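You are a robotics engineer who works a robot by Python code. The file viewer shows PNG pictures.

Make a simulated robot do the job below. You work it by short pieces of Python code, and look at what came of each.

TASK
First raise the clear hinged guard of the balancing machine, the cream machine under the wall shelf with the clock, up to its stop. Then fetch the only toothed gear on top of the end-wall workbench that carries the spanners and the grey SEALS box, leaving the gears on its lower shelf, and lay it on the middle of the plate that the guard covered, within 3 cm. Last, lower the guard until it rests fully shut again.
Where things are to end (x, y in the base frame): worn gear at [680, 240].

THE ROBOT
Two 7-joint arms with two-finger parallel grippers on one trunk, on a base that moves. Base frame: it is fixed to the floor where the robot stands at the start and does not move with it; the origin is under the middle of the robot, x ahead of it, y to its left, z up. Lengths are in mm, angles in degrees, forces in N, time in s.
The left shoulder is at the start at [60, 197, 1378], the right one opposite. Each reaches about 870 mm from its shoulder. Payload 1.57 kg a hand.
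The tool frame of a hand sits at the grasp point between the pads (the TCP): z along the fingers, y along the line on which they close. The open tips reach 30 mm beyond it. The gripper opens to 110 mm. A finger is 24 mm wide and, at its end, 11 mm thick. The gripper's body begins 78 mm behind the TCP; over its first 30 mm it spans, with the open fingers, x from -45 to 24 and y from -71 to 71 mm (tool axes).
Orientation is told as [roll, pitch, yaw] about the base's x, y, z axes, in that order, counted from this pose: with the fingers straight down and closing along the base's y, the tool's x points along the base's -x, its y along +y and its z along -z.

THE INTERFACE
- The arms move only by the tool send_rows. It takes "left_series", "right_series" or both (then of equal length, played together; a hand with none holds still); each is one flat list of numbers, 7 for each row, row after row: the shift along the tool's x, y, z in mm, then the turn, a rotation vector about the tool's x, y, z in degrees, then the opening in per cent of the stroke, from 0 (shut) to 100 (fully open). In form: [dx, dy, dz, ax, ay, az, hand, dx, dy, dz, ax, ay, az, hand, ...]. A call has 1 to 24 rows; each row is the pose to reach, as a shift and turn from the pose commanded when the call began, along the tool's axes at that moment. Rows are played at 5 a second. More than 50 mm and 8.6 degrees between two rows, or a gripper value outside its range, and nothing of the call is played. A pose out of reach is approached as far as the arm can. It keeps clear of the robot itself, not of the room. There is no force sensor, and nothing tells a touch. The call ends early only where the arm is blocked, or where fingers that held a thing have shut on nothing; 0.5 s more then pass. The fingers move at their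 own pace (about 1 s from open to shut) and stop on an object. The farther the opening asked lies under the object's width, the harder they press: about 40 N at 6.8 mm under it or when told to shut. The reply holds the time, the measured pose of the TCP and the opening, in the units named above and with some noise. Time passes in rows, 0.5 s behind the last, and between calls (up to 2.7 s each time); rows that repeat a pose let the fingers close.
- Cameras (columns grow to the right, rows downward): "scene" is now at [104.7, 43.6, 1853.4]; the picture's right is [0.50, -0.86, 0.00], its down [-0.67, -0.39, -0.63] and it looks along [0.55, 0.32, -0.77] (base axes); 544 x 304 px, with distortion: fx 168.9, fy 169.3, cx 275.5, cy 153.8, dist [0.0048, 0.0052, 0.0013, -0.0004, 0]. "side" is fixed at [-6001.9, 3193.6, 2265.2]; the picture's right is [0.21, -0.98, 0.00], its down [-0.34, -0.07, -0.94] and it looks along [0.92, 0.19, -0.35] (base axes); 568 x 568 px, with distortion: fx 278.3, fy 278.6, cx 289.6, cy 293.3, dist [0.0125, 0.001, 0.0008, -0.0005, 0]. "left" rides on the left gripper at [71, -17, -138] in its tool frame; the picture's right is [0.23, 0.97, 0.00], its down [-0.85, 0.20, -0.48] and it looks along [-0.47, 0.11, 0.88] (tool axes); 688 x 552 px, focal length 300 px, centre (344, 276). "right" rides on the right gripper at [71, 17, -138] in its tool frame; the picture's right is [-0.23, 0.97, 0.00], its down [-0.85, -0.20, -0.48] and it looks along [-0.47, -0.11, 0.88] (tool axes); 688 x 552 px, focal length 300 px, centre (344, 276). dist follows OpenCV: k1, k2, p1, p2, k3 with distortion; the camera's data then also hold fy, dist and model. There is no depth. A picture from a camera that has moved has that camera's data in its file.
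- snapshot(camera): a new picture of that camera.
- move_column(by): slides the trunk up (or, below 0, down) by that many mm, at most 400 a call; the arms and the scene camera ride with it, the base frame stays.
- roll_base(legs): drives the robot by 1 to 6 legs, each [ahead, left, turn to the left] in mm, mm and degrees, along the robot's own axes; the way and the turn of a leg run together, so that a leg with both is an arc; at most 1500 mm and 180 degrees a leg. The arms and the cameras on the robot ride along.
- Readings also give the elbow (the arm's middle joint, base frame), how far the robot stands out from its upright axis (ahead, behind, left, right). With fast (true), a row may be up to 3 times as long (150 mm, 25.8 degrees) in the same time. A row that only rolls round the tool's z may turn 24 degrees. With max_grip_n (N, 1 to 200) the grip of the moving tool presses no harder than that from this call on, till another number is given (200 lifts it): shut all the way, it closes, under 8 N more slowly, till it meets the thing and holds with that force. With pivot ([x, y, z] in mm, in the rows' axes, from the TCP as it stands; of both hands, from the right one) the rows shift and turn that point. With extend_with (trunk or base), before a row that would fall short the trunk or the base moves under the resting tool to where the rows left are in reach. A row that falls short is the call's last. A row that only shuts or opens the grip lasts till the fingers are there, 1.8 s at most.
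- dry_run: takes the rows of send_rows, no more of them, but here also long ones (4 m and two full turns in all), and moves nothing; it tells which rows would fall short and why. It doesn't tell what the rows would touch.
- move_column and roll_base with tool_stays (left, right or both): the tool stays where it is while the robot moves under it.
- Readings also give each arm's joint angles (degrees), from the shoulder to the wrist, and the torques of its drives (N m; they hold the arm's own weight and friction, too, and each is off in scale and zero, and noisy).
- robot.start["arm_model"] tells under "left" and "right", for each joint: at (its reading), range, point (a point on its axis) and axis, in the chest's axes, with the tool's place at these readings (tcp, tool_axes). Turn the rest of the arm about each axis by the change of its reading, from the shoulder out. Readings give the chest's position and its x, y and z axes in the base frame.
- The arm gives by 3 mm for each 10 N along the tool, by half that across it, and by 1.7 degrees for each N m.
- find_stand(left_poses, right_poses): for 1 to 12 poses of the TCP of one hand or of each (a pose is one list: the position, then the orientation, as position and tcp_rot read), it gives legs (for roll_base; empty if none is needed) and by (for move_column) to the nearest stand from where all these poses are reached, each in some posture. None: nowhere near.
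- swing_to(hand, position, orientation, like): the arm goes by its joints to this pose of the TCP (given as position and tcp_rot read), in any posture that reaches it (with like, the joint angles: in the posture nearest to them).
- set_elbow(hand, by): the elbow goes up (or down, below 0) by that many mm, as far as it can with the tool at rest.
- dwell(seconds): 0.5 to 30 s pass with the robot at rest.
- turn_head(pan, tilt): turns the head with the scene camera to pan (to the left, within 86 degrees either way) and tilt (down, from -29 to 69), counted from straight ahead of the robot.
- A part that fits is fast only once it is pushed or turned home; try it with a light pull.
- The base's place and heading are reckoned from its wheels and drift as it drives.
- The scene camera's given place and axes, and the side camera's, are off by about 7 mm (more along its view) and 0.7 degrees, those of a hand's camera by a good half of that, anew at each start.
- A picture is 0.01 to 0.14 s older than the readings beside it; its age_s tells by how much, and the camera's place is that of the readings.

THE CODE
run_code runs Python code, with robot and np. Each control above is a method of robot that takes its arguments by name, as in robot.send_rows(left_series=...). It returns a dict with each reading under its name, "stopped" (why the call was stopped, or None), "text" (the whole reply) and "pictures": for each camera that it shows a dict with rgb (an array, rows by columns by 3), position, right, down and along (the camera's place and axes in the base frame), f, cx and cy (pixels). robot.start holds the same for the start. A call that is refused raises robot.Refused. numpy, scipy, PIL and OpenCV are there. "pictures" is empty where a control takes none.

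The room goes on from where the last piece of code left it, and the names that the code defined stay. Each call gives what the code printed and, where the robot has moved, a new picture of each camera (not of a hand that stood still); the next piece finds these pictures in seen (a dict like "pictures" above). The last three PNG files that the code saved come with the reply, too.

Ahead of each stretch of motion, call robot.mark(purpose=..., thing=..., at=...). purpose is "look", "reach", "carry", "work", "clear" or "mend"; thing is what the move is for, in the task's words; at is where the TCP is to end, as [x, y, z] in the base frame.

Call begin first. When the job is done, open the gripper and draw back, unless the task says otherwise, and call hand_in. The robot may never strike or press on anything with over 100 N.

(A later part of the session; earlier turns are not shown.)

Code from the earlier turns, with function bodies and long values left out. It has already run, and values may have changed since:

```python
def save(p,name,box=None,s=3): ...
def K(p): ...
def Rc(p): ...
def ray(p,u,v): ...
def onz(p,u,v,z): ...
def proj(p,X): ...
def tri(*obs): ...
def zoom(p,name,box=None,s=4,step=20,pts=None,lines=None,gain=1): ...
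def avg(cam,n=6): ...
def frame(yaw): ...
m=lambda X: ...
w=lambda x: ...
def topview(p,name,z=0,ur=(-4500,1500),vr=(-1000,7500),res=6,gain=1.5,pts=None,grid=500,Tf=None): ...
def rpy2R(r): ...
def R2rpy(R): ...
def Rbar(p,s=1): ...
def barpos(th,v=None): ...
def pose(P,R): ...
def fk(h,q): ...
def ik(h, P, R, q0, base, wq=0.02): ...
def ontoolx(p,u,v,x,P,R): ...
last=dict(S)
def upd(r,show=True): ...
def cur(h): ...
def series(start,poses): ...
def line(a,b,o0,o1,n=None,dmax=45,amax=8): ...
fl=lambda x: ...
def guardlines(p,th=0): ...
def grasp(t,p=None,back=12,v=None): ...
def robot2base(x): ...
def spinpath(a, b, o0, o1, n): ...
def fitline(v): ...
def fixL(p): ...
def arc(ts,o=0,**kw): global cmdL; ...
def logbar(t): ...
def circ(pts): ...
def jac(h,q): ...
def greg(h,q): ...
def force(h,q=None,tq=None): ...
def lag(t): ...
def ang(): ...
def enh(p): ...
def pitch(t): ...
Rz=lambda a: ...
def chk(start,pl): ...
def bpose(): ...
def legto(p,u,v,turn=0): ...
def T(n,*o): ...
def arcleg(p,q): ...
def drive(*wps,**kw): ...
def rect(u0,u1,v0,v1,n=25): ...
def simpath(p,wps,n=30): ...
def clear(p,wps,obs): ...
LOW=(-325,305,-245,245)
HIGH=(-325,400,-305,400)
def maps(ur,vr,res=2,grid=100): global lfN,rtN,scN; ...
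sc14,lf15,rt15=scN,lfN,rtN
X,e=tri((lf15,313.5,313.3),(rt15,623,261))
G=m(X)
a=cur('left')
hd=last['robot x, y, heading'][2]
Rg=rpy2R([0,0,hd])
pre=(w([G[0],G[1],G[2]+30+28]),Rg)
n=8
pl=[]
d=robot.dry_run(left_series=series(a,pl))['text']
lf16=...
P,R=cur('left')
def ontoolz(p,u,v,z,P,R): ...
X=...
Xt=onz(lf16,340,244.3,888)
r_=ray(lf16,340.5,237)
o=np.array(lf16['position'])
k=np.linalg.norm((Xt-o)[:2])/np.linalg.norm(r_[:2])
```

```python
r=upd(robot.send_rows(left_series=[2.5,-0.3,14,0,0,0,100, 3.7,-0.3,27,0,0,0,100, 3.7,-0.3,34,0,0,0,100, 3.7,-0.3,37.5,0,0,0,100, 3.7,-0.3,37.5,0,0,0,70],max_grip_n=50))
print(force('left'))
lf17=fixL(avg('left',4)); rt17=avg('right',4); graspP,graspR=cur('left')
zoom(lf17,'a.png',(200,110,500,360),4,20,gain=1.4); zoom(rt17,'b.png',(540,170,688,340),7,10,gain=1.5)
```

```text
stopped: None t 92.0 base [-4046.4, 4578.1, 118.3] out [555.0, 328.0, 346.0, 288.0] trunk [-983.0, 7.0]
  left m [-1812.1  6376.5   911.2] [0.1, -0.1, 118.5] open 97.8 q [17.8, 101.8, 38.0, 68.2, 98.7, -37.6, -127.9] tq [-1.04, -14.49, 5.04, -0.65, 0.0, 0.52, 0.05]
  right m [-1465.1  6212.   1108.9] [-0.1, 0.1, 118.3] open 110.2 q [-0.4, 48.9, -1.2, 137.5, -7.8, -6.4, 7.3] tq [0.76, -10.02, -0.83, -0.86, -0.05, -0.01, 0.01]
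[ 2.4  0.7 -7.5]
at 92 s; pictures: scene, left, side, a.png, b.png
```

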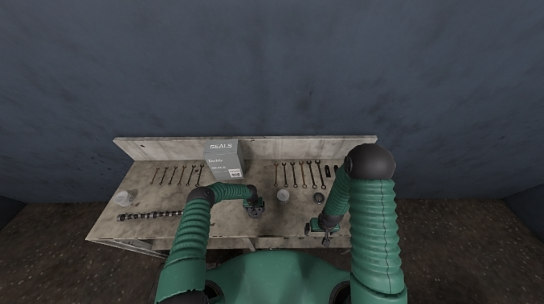

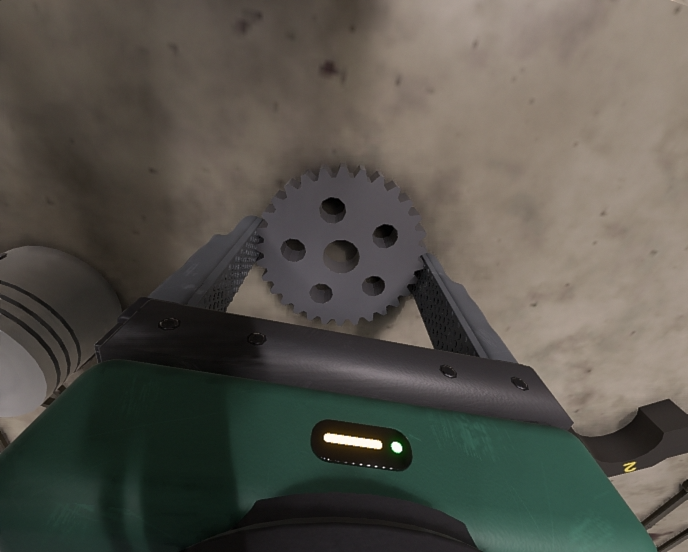

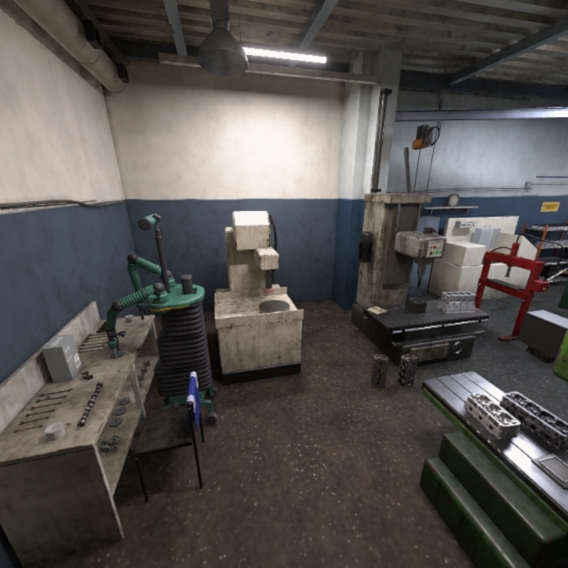

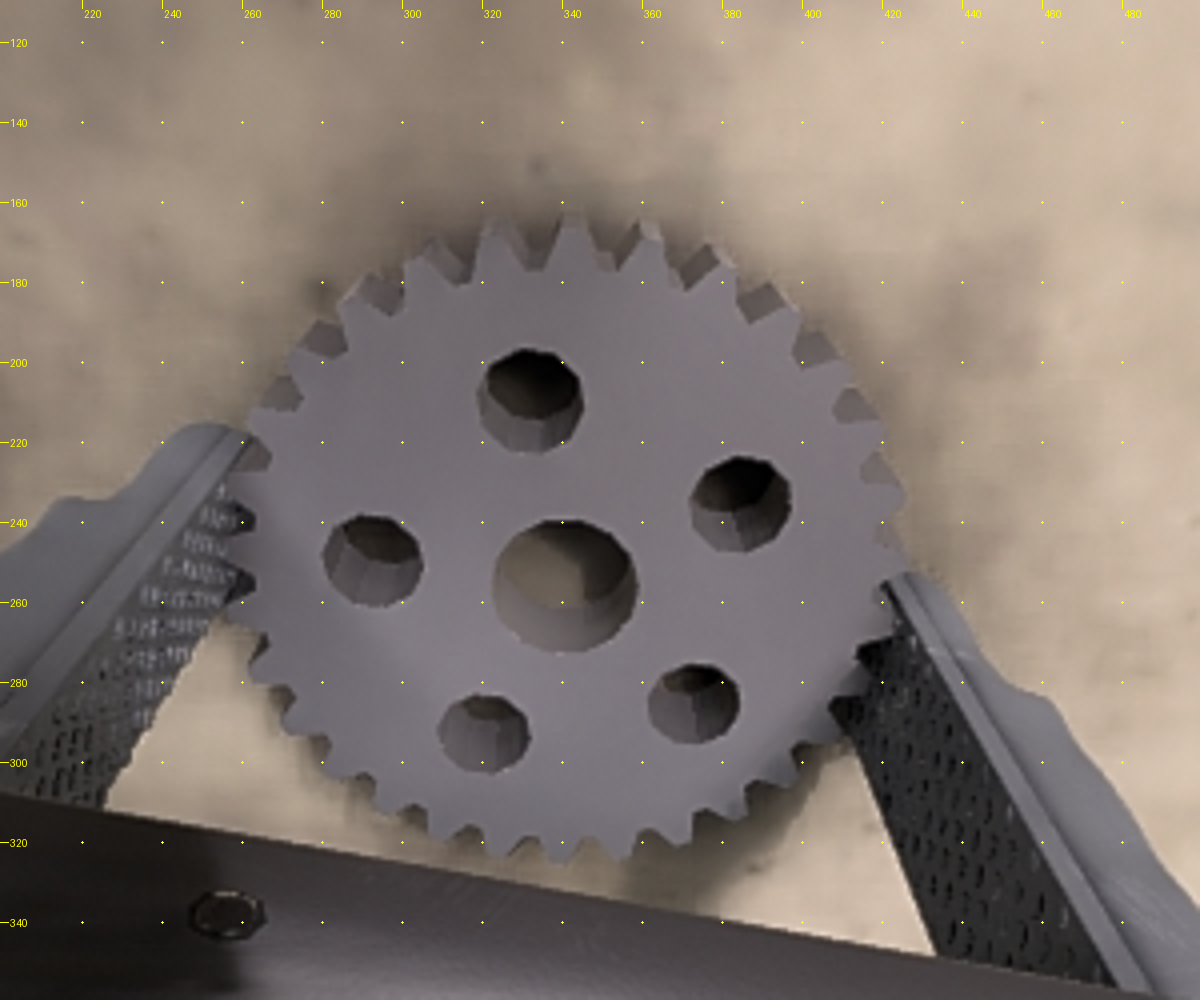

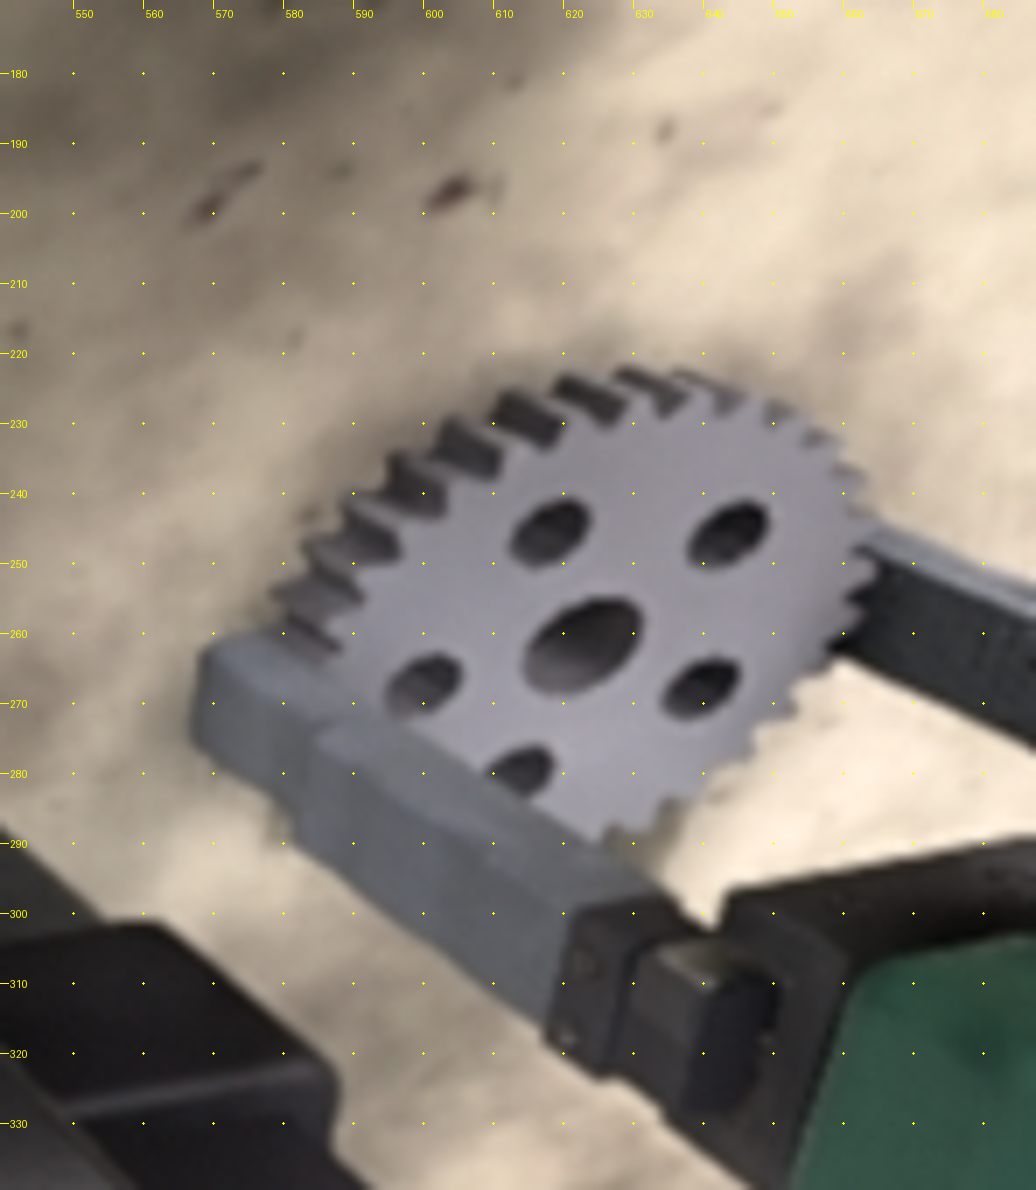

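```python
cmdL=(pre[0]+Rg@[3.7,-0.3,37.5],Rg)
endP=robot2base([315,140,1108]); n=10; pl=[]
for s in np.arange(1,n+1)/n:
    sv=0.5-0.5*np.cos(np.pi*s); t_=np.clip((s-0.2)/0.8,0,1); sh=0.5-0.5*np.cos(np.pi*t_)
    pl.append((cmdL[0]+(endP-cmdL[0])*np.array([sh,sh,sv]),Rg,70))
chk(cmdL,pl)
robot.mark(purpose='carry',thing='toothed gear',at=[680,240,950])
r=upd(robot.send_rows(left_series=series(cmdL,pl))); cmdL=pl[-1][:2]
print(force('left'))
lf18=fixL(avg('left',4)); zoom(lf18,'a.png',(200,110,500,360),4,20,gain=1.4)
```

```text
max step 47.00228293585245 0.0 10
stopped: None t 94.9 base [-4046.4, 4578.1, 118.3] out [397.0, 328.0, 391.0, 288.0] trunk [-983.0, 7.0]
  left m [-1805.6  6192.4  1108.3] [-0.1, -0.2, 118.4] open 97.8 q [29.1, 62.6, 39.8, 137.4, 70.9, -36.9, -74.8] tq [-0.58, -12.85, 7.19, 0.9, -0.06, 0.01, 0.02]
  right m [-1466.8  6212.7  1109.4] [-0.1, 0.1, 118.3] open 110.2 q [-0.4, 49.1, -1.3, 137.4, -7.7, -6.6, 7.3] tq [-0.2, -10.6, -1.01, -0.82, -0.04, -0.05, 0.05]
[2.9 0.5 7.8]
at 95 s; pictures: scene, left, side, a.png
```

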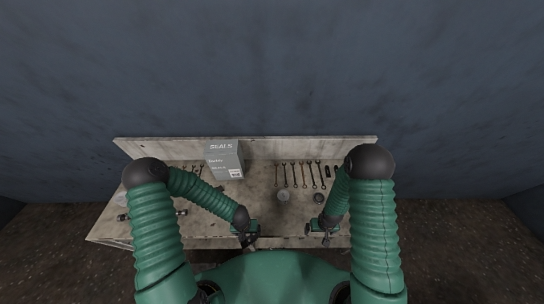

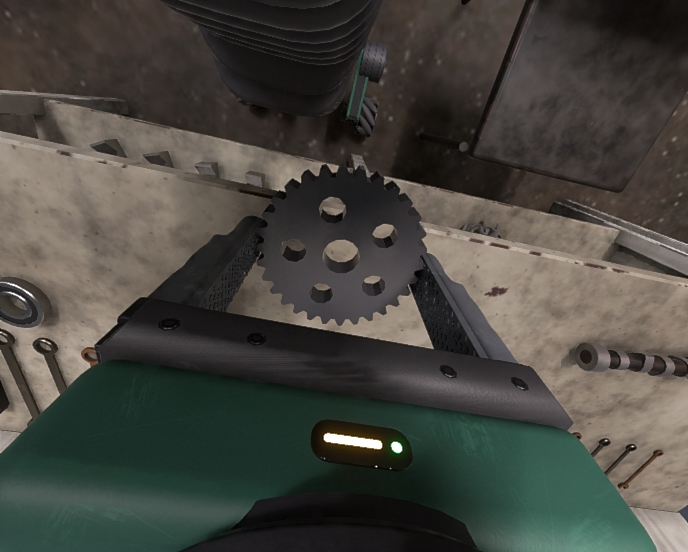

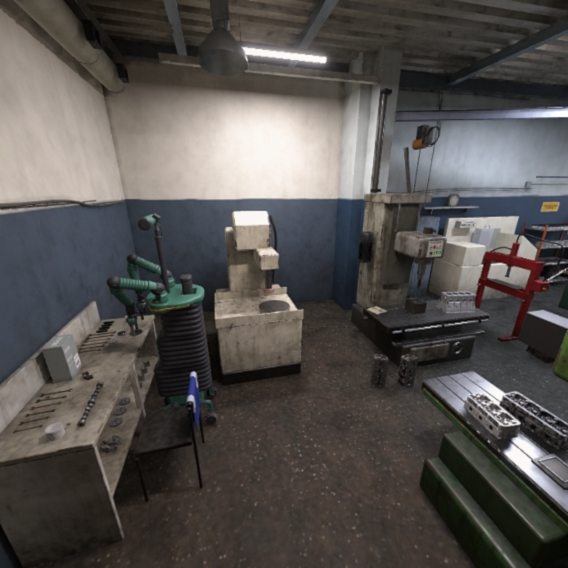

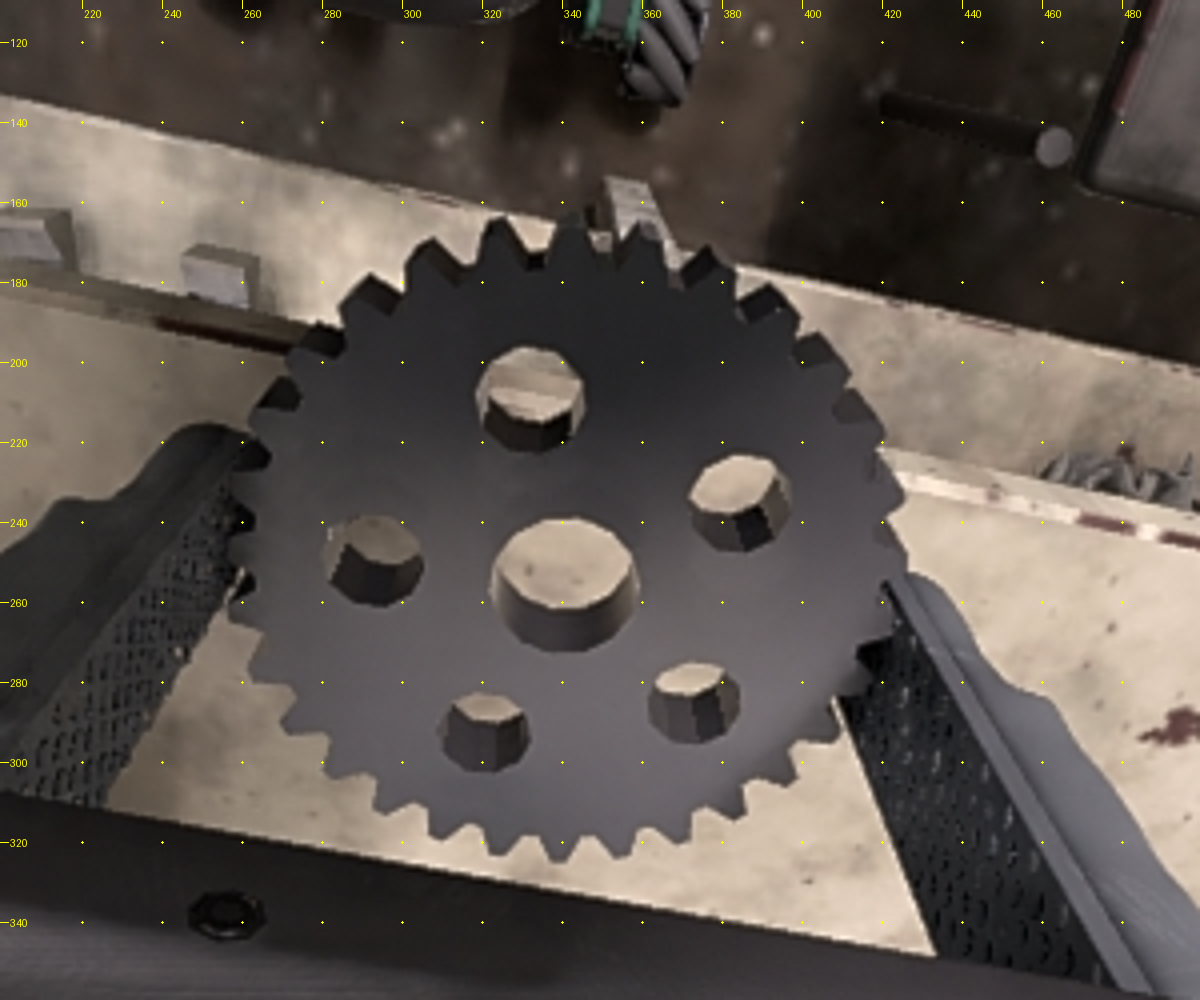

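```python
obs={'head1':(rect(-1765,-1630,3270,3440),LOW),'head2':(rect(-1710,-1580,3610,3780),LOW),'mill':(rect(-3300,-2390,3130,3760),LOW),'millbase':(rect(-4000,-2810,3130,4030),HIGH),'chair':(rect(-2520,-2035,5660,6150),LOW),'grind':(rect(-1275,0,4550,5580),LOW)}
wps=[(-1655,5400,92.5),(-1830,5130,110),(-2060,4780,200),(-2115,4280,272)]
clear(bpose(),wps,obs); print(np.array(simpath(bpose(),wps,4)))
drive(*wps)
maps((-2900,-1200),(2800,4500)); sc15,lf19,rt19=scN,lfN,rtN
zoom(sc15,'a.png',None,3,20,gain=1.6); print(last['left_opening'])
```

```text
head2 253 [-2115.  4280.   272.]
  mill 211 [-2115.  4280.   272.]
  millbase 253 [-2165.   4418.9   252.1]
  chair 69 [-1704.7  5339.9    96.7]
  grind 117 [-1650.5  5882.9    92.5]
[[-1650.5  5882.9    92.5]
 [-1652.   5721.9    92.5]
 [-1653.5  5561.     92.5]
 [-1655.   5400.     92.5]
 [-1655.   5400.     92.5]
 [-1722.4  5316.1    98.3]
 [-1780.9  5225.8   104.2]
 [-1830.   5130.    110. ]
 [-1830.   5130.    110. ]
 [-1967.   5061.1   140. ]
 [-2051.1  4933.    170. ]
 [-2060.   4780.    200. ]
 [-2060.   4780.    200. ]
 [-2149.7  4626.3   224. ]
 [-2169.2  4449.5   248. ]
 [-2115.   4280.    272. ]]
[[-482.2   25.5    0. ]
 [-231.6  225.2   17.5]
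 [  67.2  460.3   90. ]
 [ 476.   250.1   72. ]]
stopped None t 107.1 pose [-2137.9  4309.    -89.5] [398.0, 322.0, 391.0, 306.0]
97.8
at 107 s; pictures: scene, right, left, side, b.png, c.png, a.png
```

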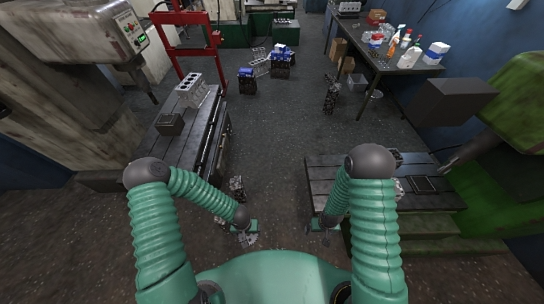

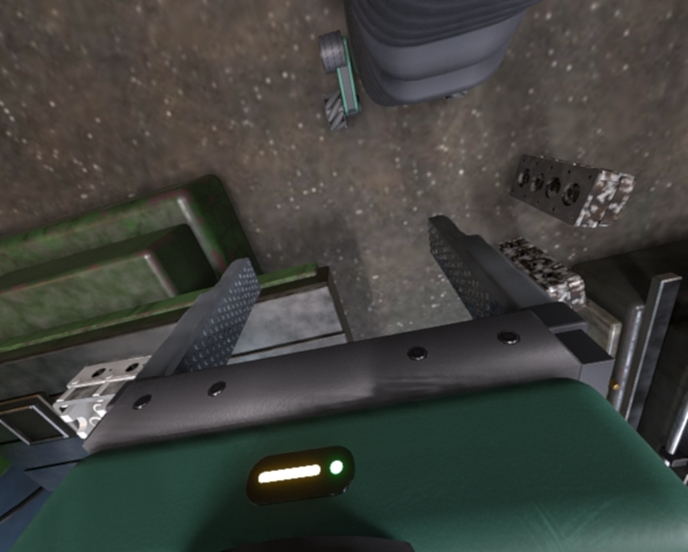

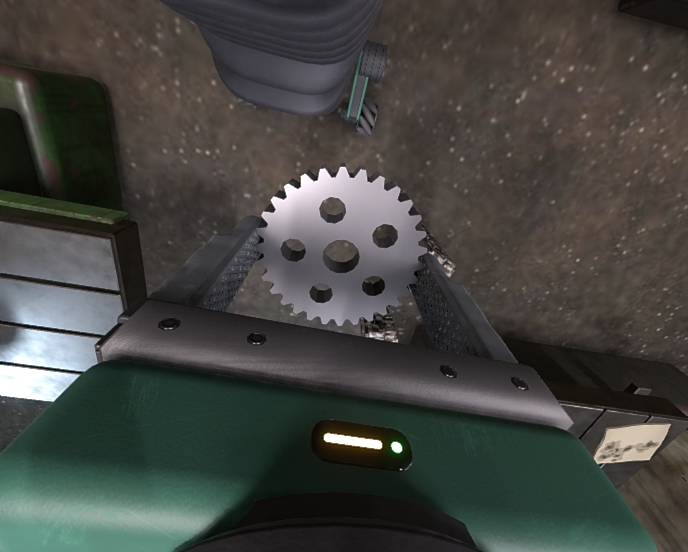

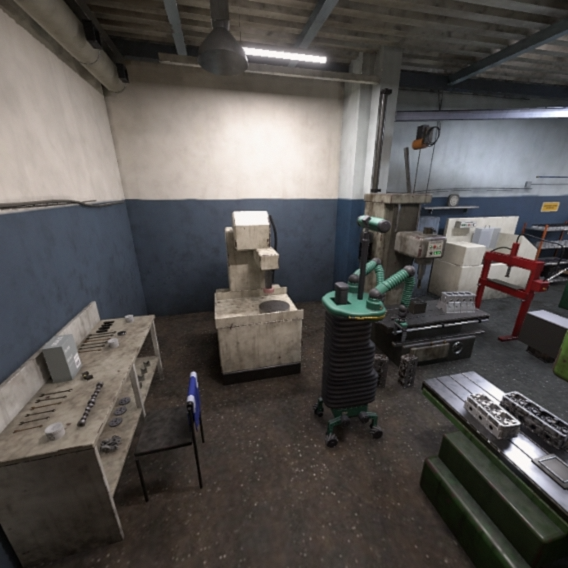

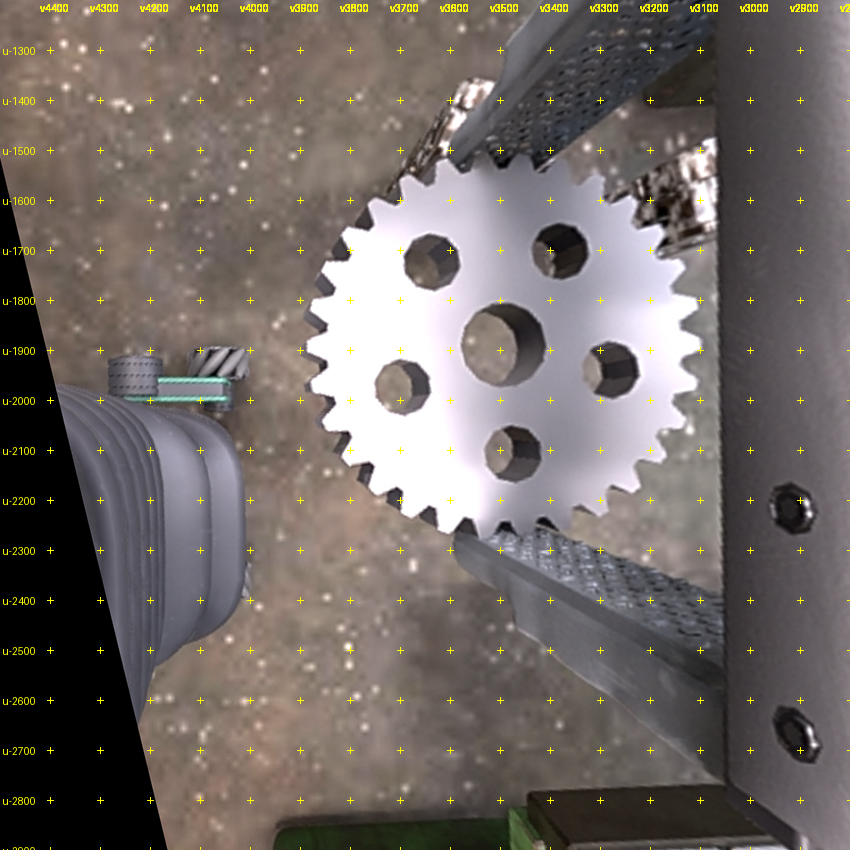

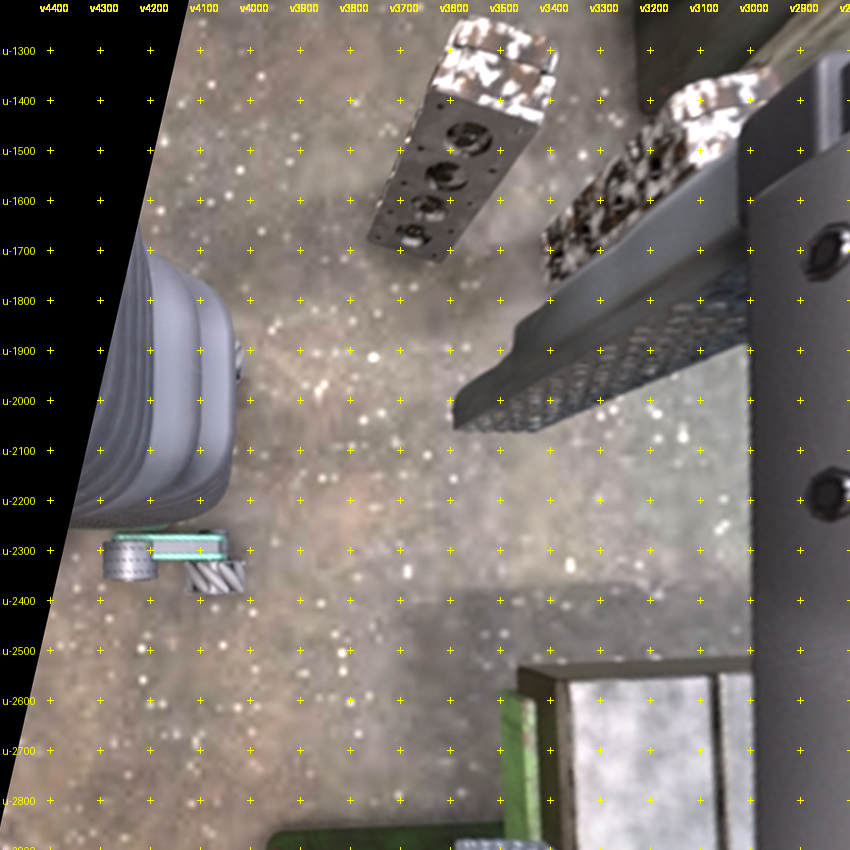

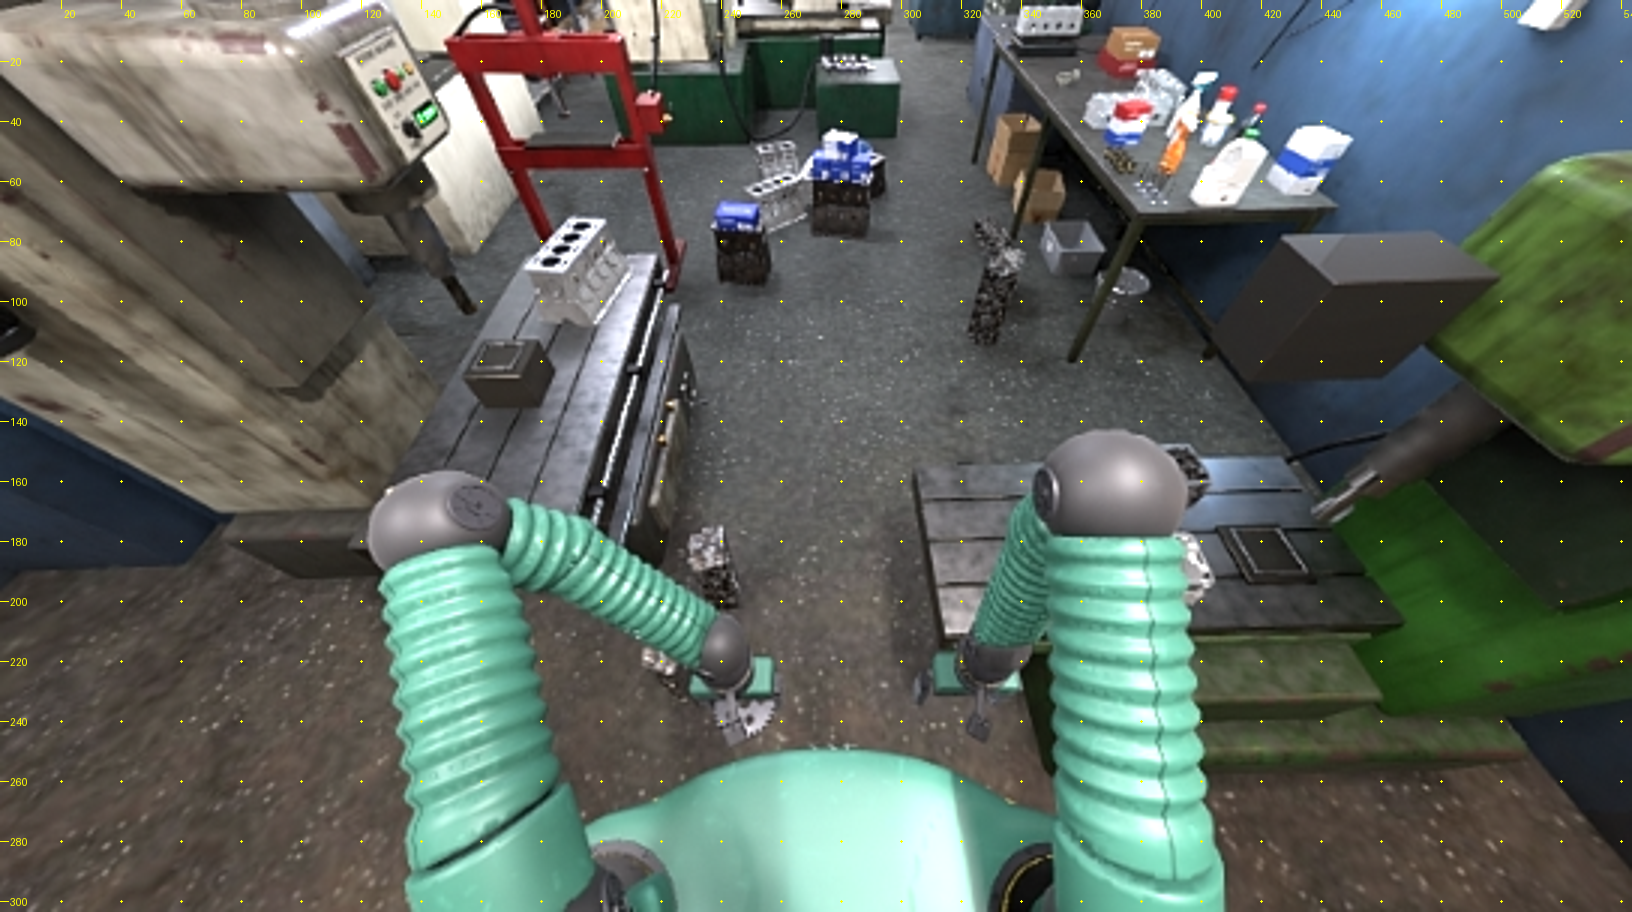

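```python
for nm,q in dict(blockL=(239,93.5),blockR=(255.5,94),foot2=(224,96),bore=(231.5,127),head=(327,114.5),head1=(246,202)).items(): print(nm,m(onz(sc15,*q,0)))
print('mill',m(onz(sc15,304.5,155,677)),m(onz(sc15,315,211,677)),'btab',m(onz(sc15,218.5,84.5,600)))
obs={'head1':(rect(-1793,-1650,3260,3430),LOW),'head2':(rect(-1730,-1600,3600,3770),LOW),'mill':(rect(-3300,-2415,3130,3760),LOW),'bore':(rect(-1420,100,2100,3250),LOW),'btab':(rect(-1350,-560,1840,3300),LOW),'block':(rect(-1720,-1380,850,1200),LOW),'head':(rect(-3200,-3000,1700,1900),LOW)}
wps=[(-2124,3850,271.5),(-2078,2080,271.5),(-1750,1610,361.5)]
clear(bpose(),wps,obs)
```

```text
blockL [-1379.1  1112.2     0. ]
blockR [-1716.4  1127.6     0. ]
foot2 [-1090.9  1202.      0. ]
bore [-1388.3  2097.5     0. ]
head [-3052.1  1763.5     0. ]
head1 [-1777.8  3398.5     0. ]
mill [-2409.7  3203.7   677. ] [-2435.3  3740.6   677. ] btab [-1271.2  1820.1   600. ]
  head1 71 [-2116.1  3544.8   271.5]
  head2 142 [-2124.   3850.    -88.5]
  mill 44 [-2131.7  4071.6   -89. ]
  bore 239 [-1750.   1610.    361.5]
  btab 101 [-1750.   1610.    361.5]
  block 129 [-1892.6  1664.6   339.8]
at 107 s; pictures: none, as the robot has not moved
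```

```python
drive((-2128,3850,271.8),(-2082,2060,271.8),(-1750,1560,361.8))
maps((-1900,0),(900,2400)); sc16,lf20,rt20=scN,lfN,rtN
zoom(sc16,'a.png',None,3,20,gain=1.6); print(last['left_opening'])
```

```text
[[ 459.1    0.7    1.3]
 [1790.6  -10.2    0. ]
 [ 649.  -152.4   90. ]]
Traceback (most recent call last):
  File "code43", line 2, in <module>
    drive((-2128,3850,271.8),(-2082,2060,271.8),(-1750,1560,361.8))
    ~~~~~^^^^^^^^^^^^^^^^^^^^^^^^^^^^^^^^^^^^^^^^^^^^^^^^^^^^^^^^^^
  File "code29", line 9, in drive
    print(np.array(legs)); r=upd(robot.roll_base(legs=legs,**kw),False); print('stopped',r['stopped'],'t',r['t'],'pose',bpose(),r['stands out'])
                                 ~~~~~~~~~~~~~~~^^^^^^^^^^^^^^^^
Refused: 1790.5616379722533 is not a number from -1500 to 1500
at 107 s; pictures: none, as the robot has not moved
```

```python
drive((-2121,3500,271.8),(-2082,2060,271.8),(-1750,1560,361.8))
maps((-1900,0),(900,2400)); sc16,lf20,rt20=scN,lfN,rtN
zoom(sc16,'a.png',None,3,20,gain=1.6); print(last['left_opening'])
```

```text
[[ 809.2    0.7    1.3]
 [1440.5   -6.3    0. ]
 [ 649.  -152.4   90. ]]
stopped None t 121.9 pose [-1773.4  1581.      2.4] [400.0, 316.0, 390.0, 305.0]
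97.8
at 122 s; pictures: scene, right, left, side, b.png, c.png, a.png
```

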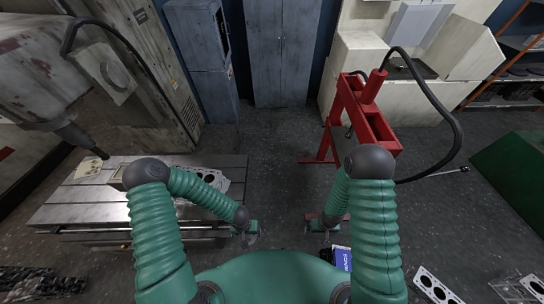

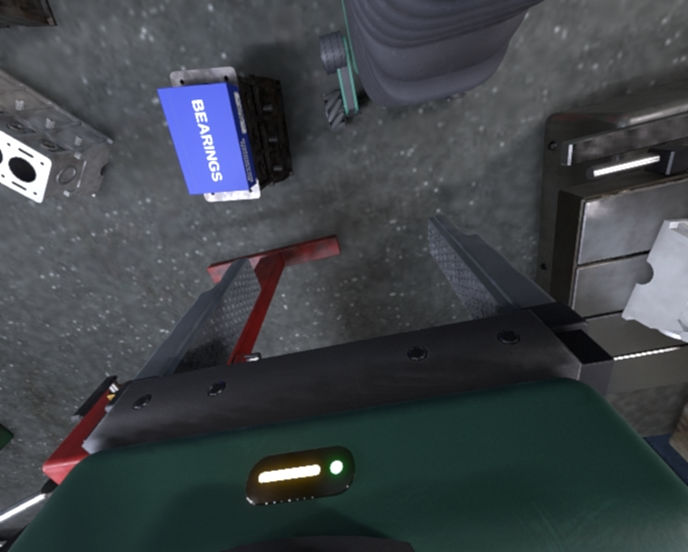

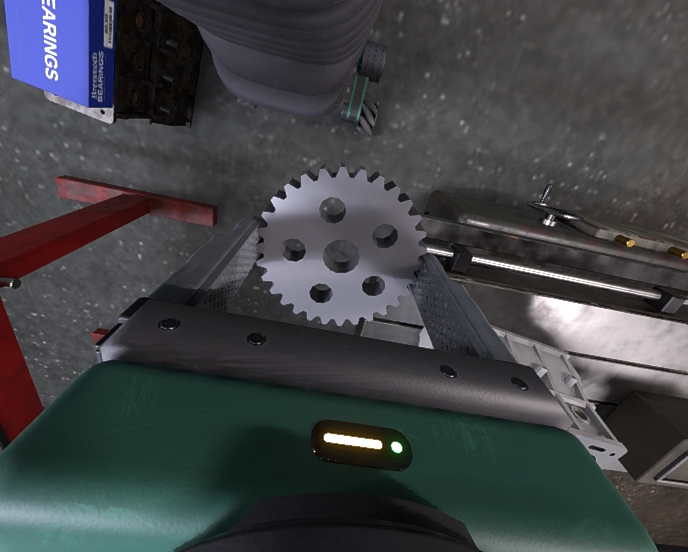

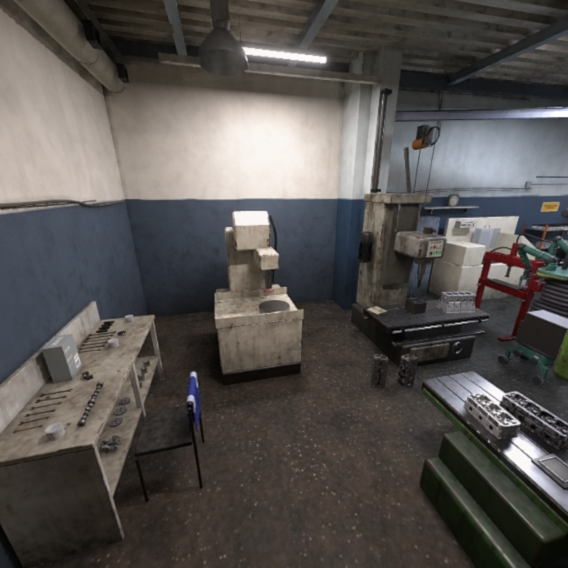

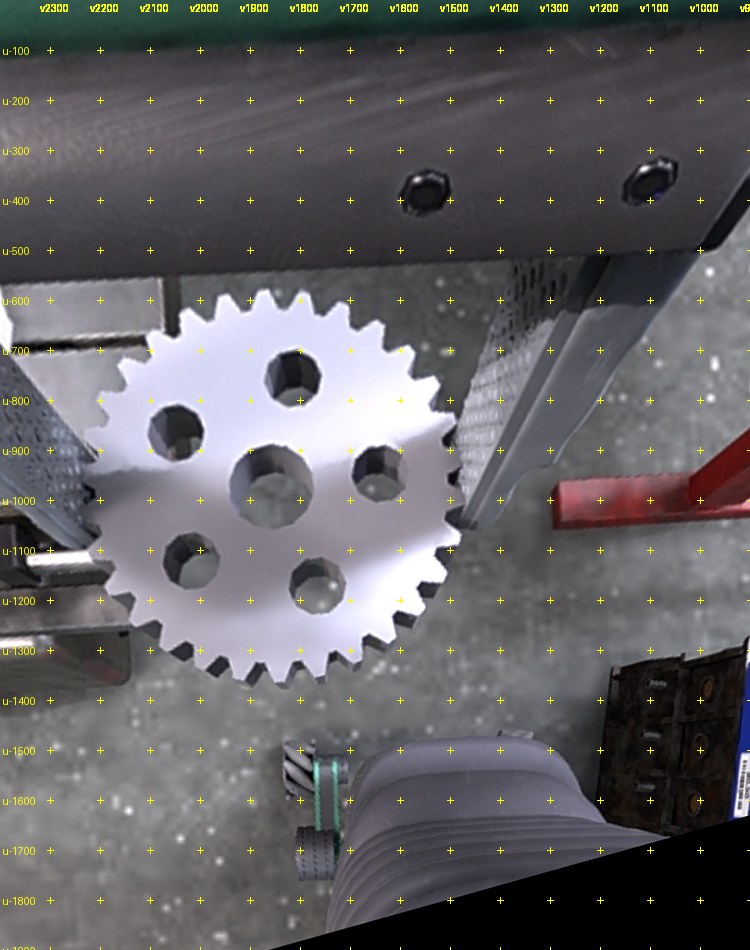

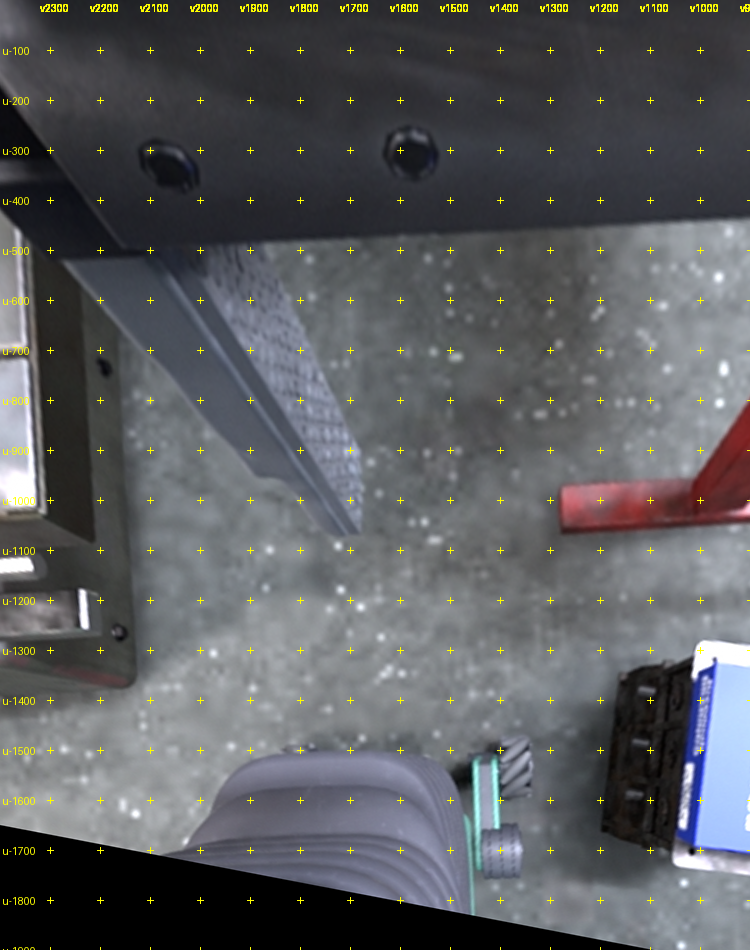

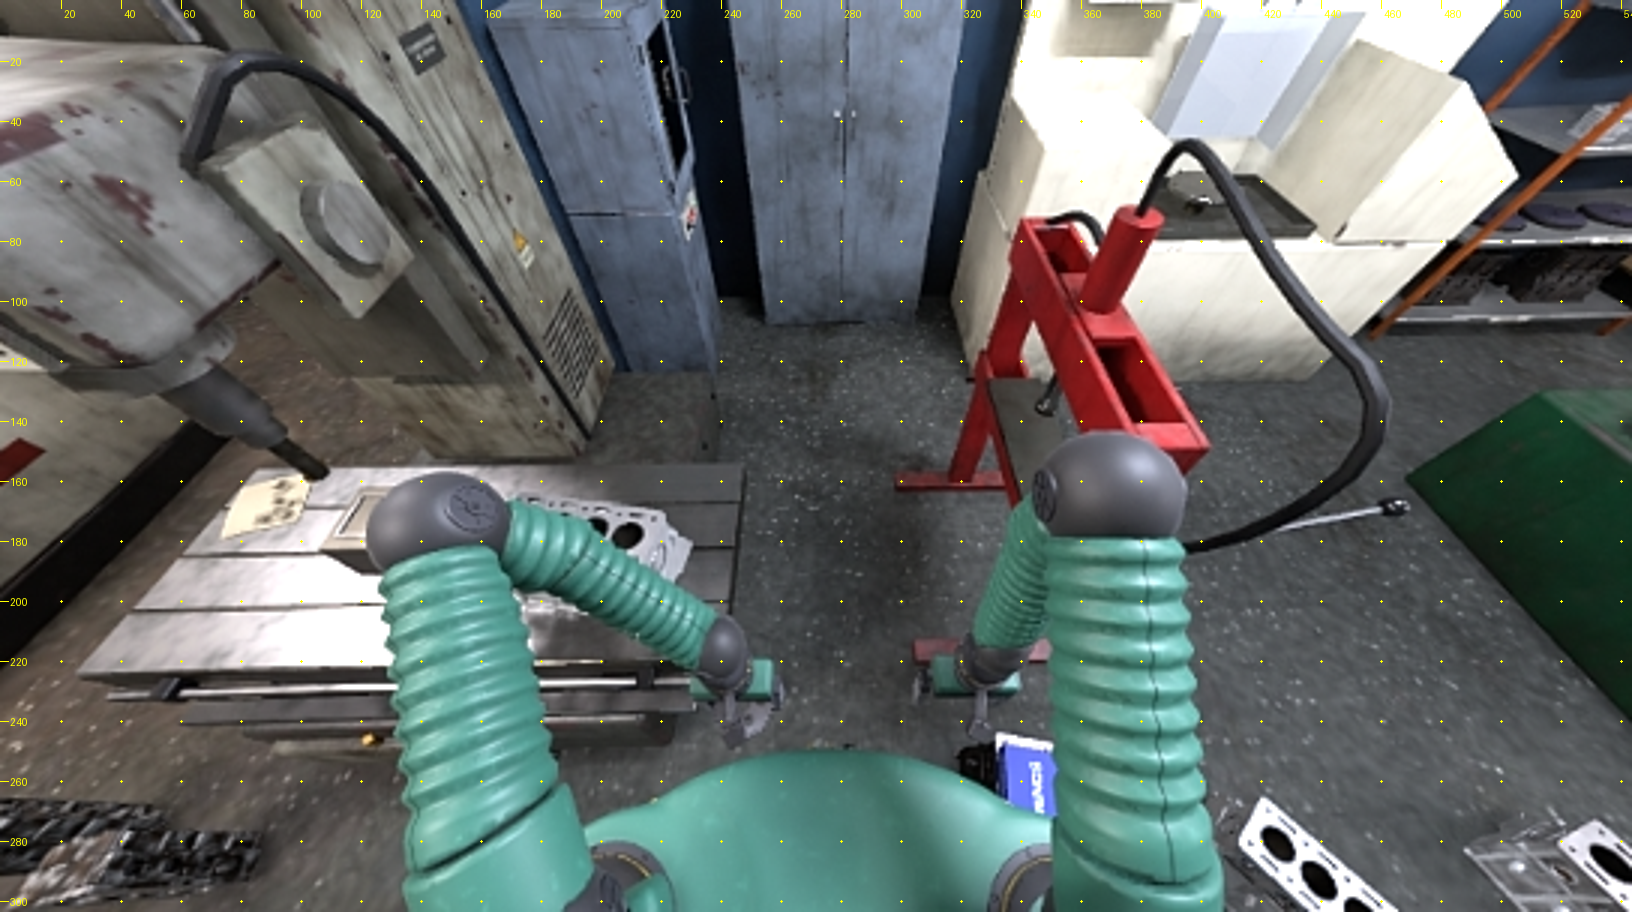

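```python
for nm,q in dict(foot1=(298,157.5),foot1n=(298,163),foot2=(304.5,213),mach=(323,126),machR=(435,126),cab=(256,107.5),cabR=(305,106)).items(): print(nm,m(onz(sc16,*q,0)))
print(m(onz(sc16,247,155,600)),m(onz(sc16,243,203,600)))
obs={'foot1':(rect(-275,-180,700,1328),LOW),'foot2':(rect(-1060,-970,680,1292),LOW),'press':(rect(-1050,-160,900,1110),HIGH),'bore':(rect(-1370,160,2140,3250),LOW),'btab':(rect(-1250,-500,1895,3300),LOW),'mach':(rect(455,1000,-1000,850),LOW),'ecab':(rect(440,900,2300,2700),HIGH),'cab':(rect(950,1300,900,2100),HIGH)}
wps=[(-1020,1610,2.6),(-150,1655,2.6),(90,1640,-35),(150,1400,-87.3)]
clear(bpose(),wps,obs)
drive(*wps)
maps((-600,900),(200,1700)); sc17,lf21,rt21=scN,lfN,rtN
zoom(sc17,'a.png',None,3,20,gain=1.2); print(last['left_opening'])
```

```text
foot1 [-190.2 1318.2    0. ]
foot1n [-286.8 1322.3    0. ]
foot2 [-984.8 1276.9    0. ]
mach [487.7 869.4   0. ]
machR [ 560.9 -997.2    0. ]
cab [ 940.9 2053.     0. ]
cabR [1022.9 1135.7    0. ]
[-627.6 1915.9  600. ] [-1127.7  1877.1   600. ]
  foot1 73 [-570.  1633.3    2.6]
  foot2 71 [-1020.   1610.      2.6]
  press 18 [ 150.  1400.   -87.3]
  bore 113 [  74.2 1646.1  -32.4]
  btab 11 [-180.  1653.4    2.6]
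  mach 261 [ 150.  1400.   -87.3]
  ecab 291 [-108.7 1663.8   -3.9]
  cab 254 [ 138.7 1556.5  -54.8]
[[753.9  -3.9   0.2]
 [871.1   5.5   0. ]
 [238.9  53.5 -37.6]
 [247.7 -65.5 -52.3]]
stopped None t 135.0 pose [ 138.  1430.4  -85.9] [398.0, 326.0, 390.0, 301.0]
97.8
at 135 s; pictures: scene, right, left, side, b.png, c.png, a.png
```

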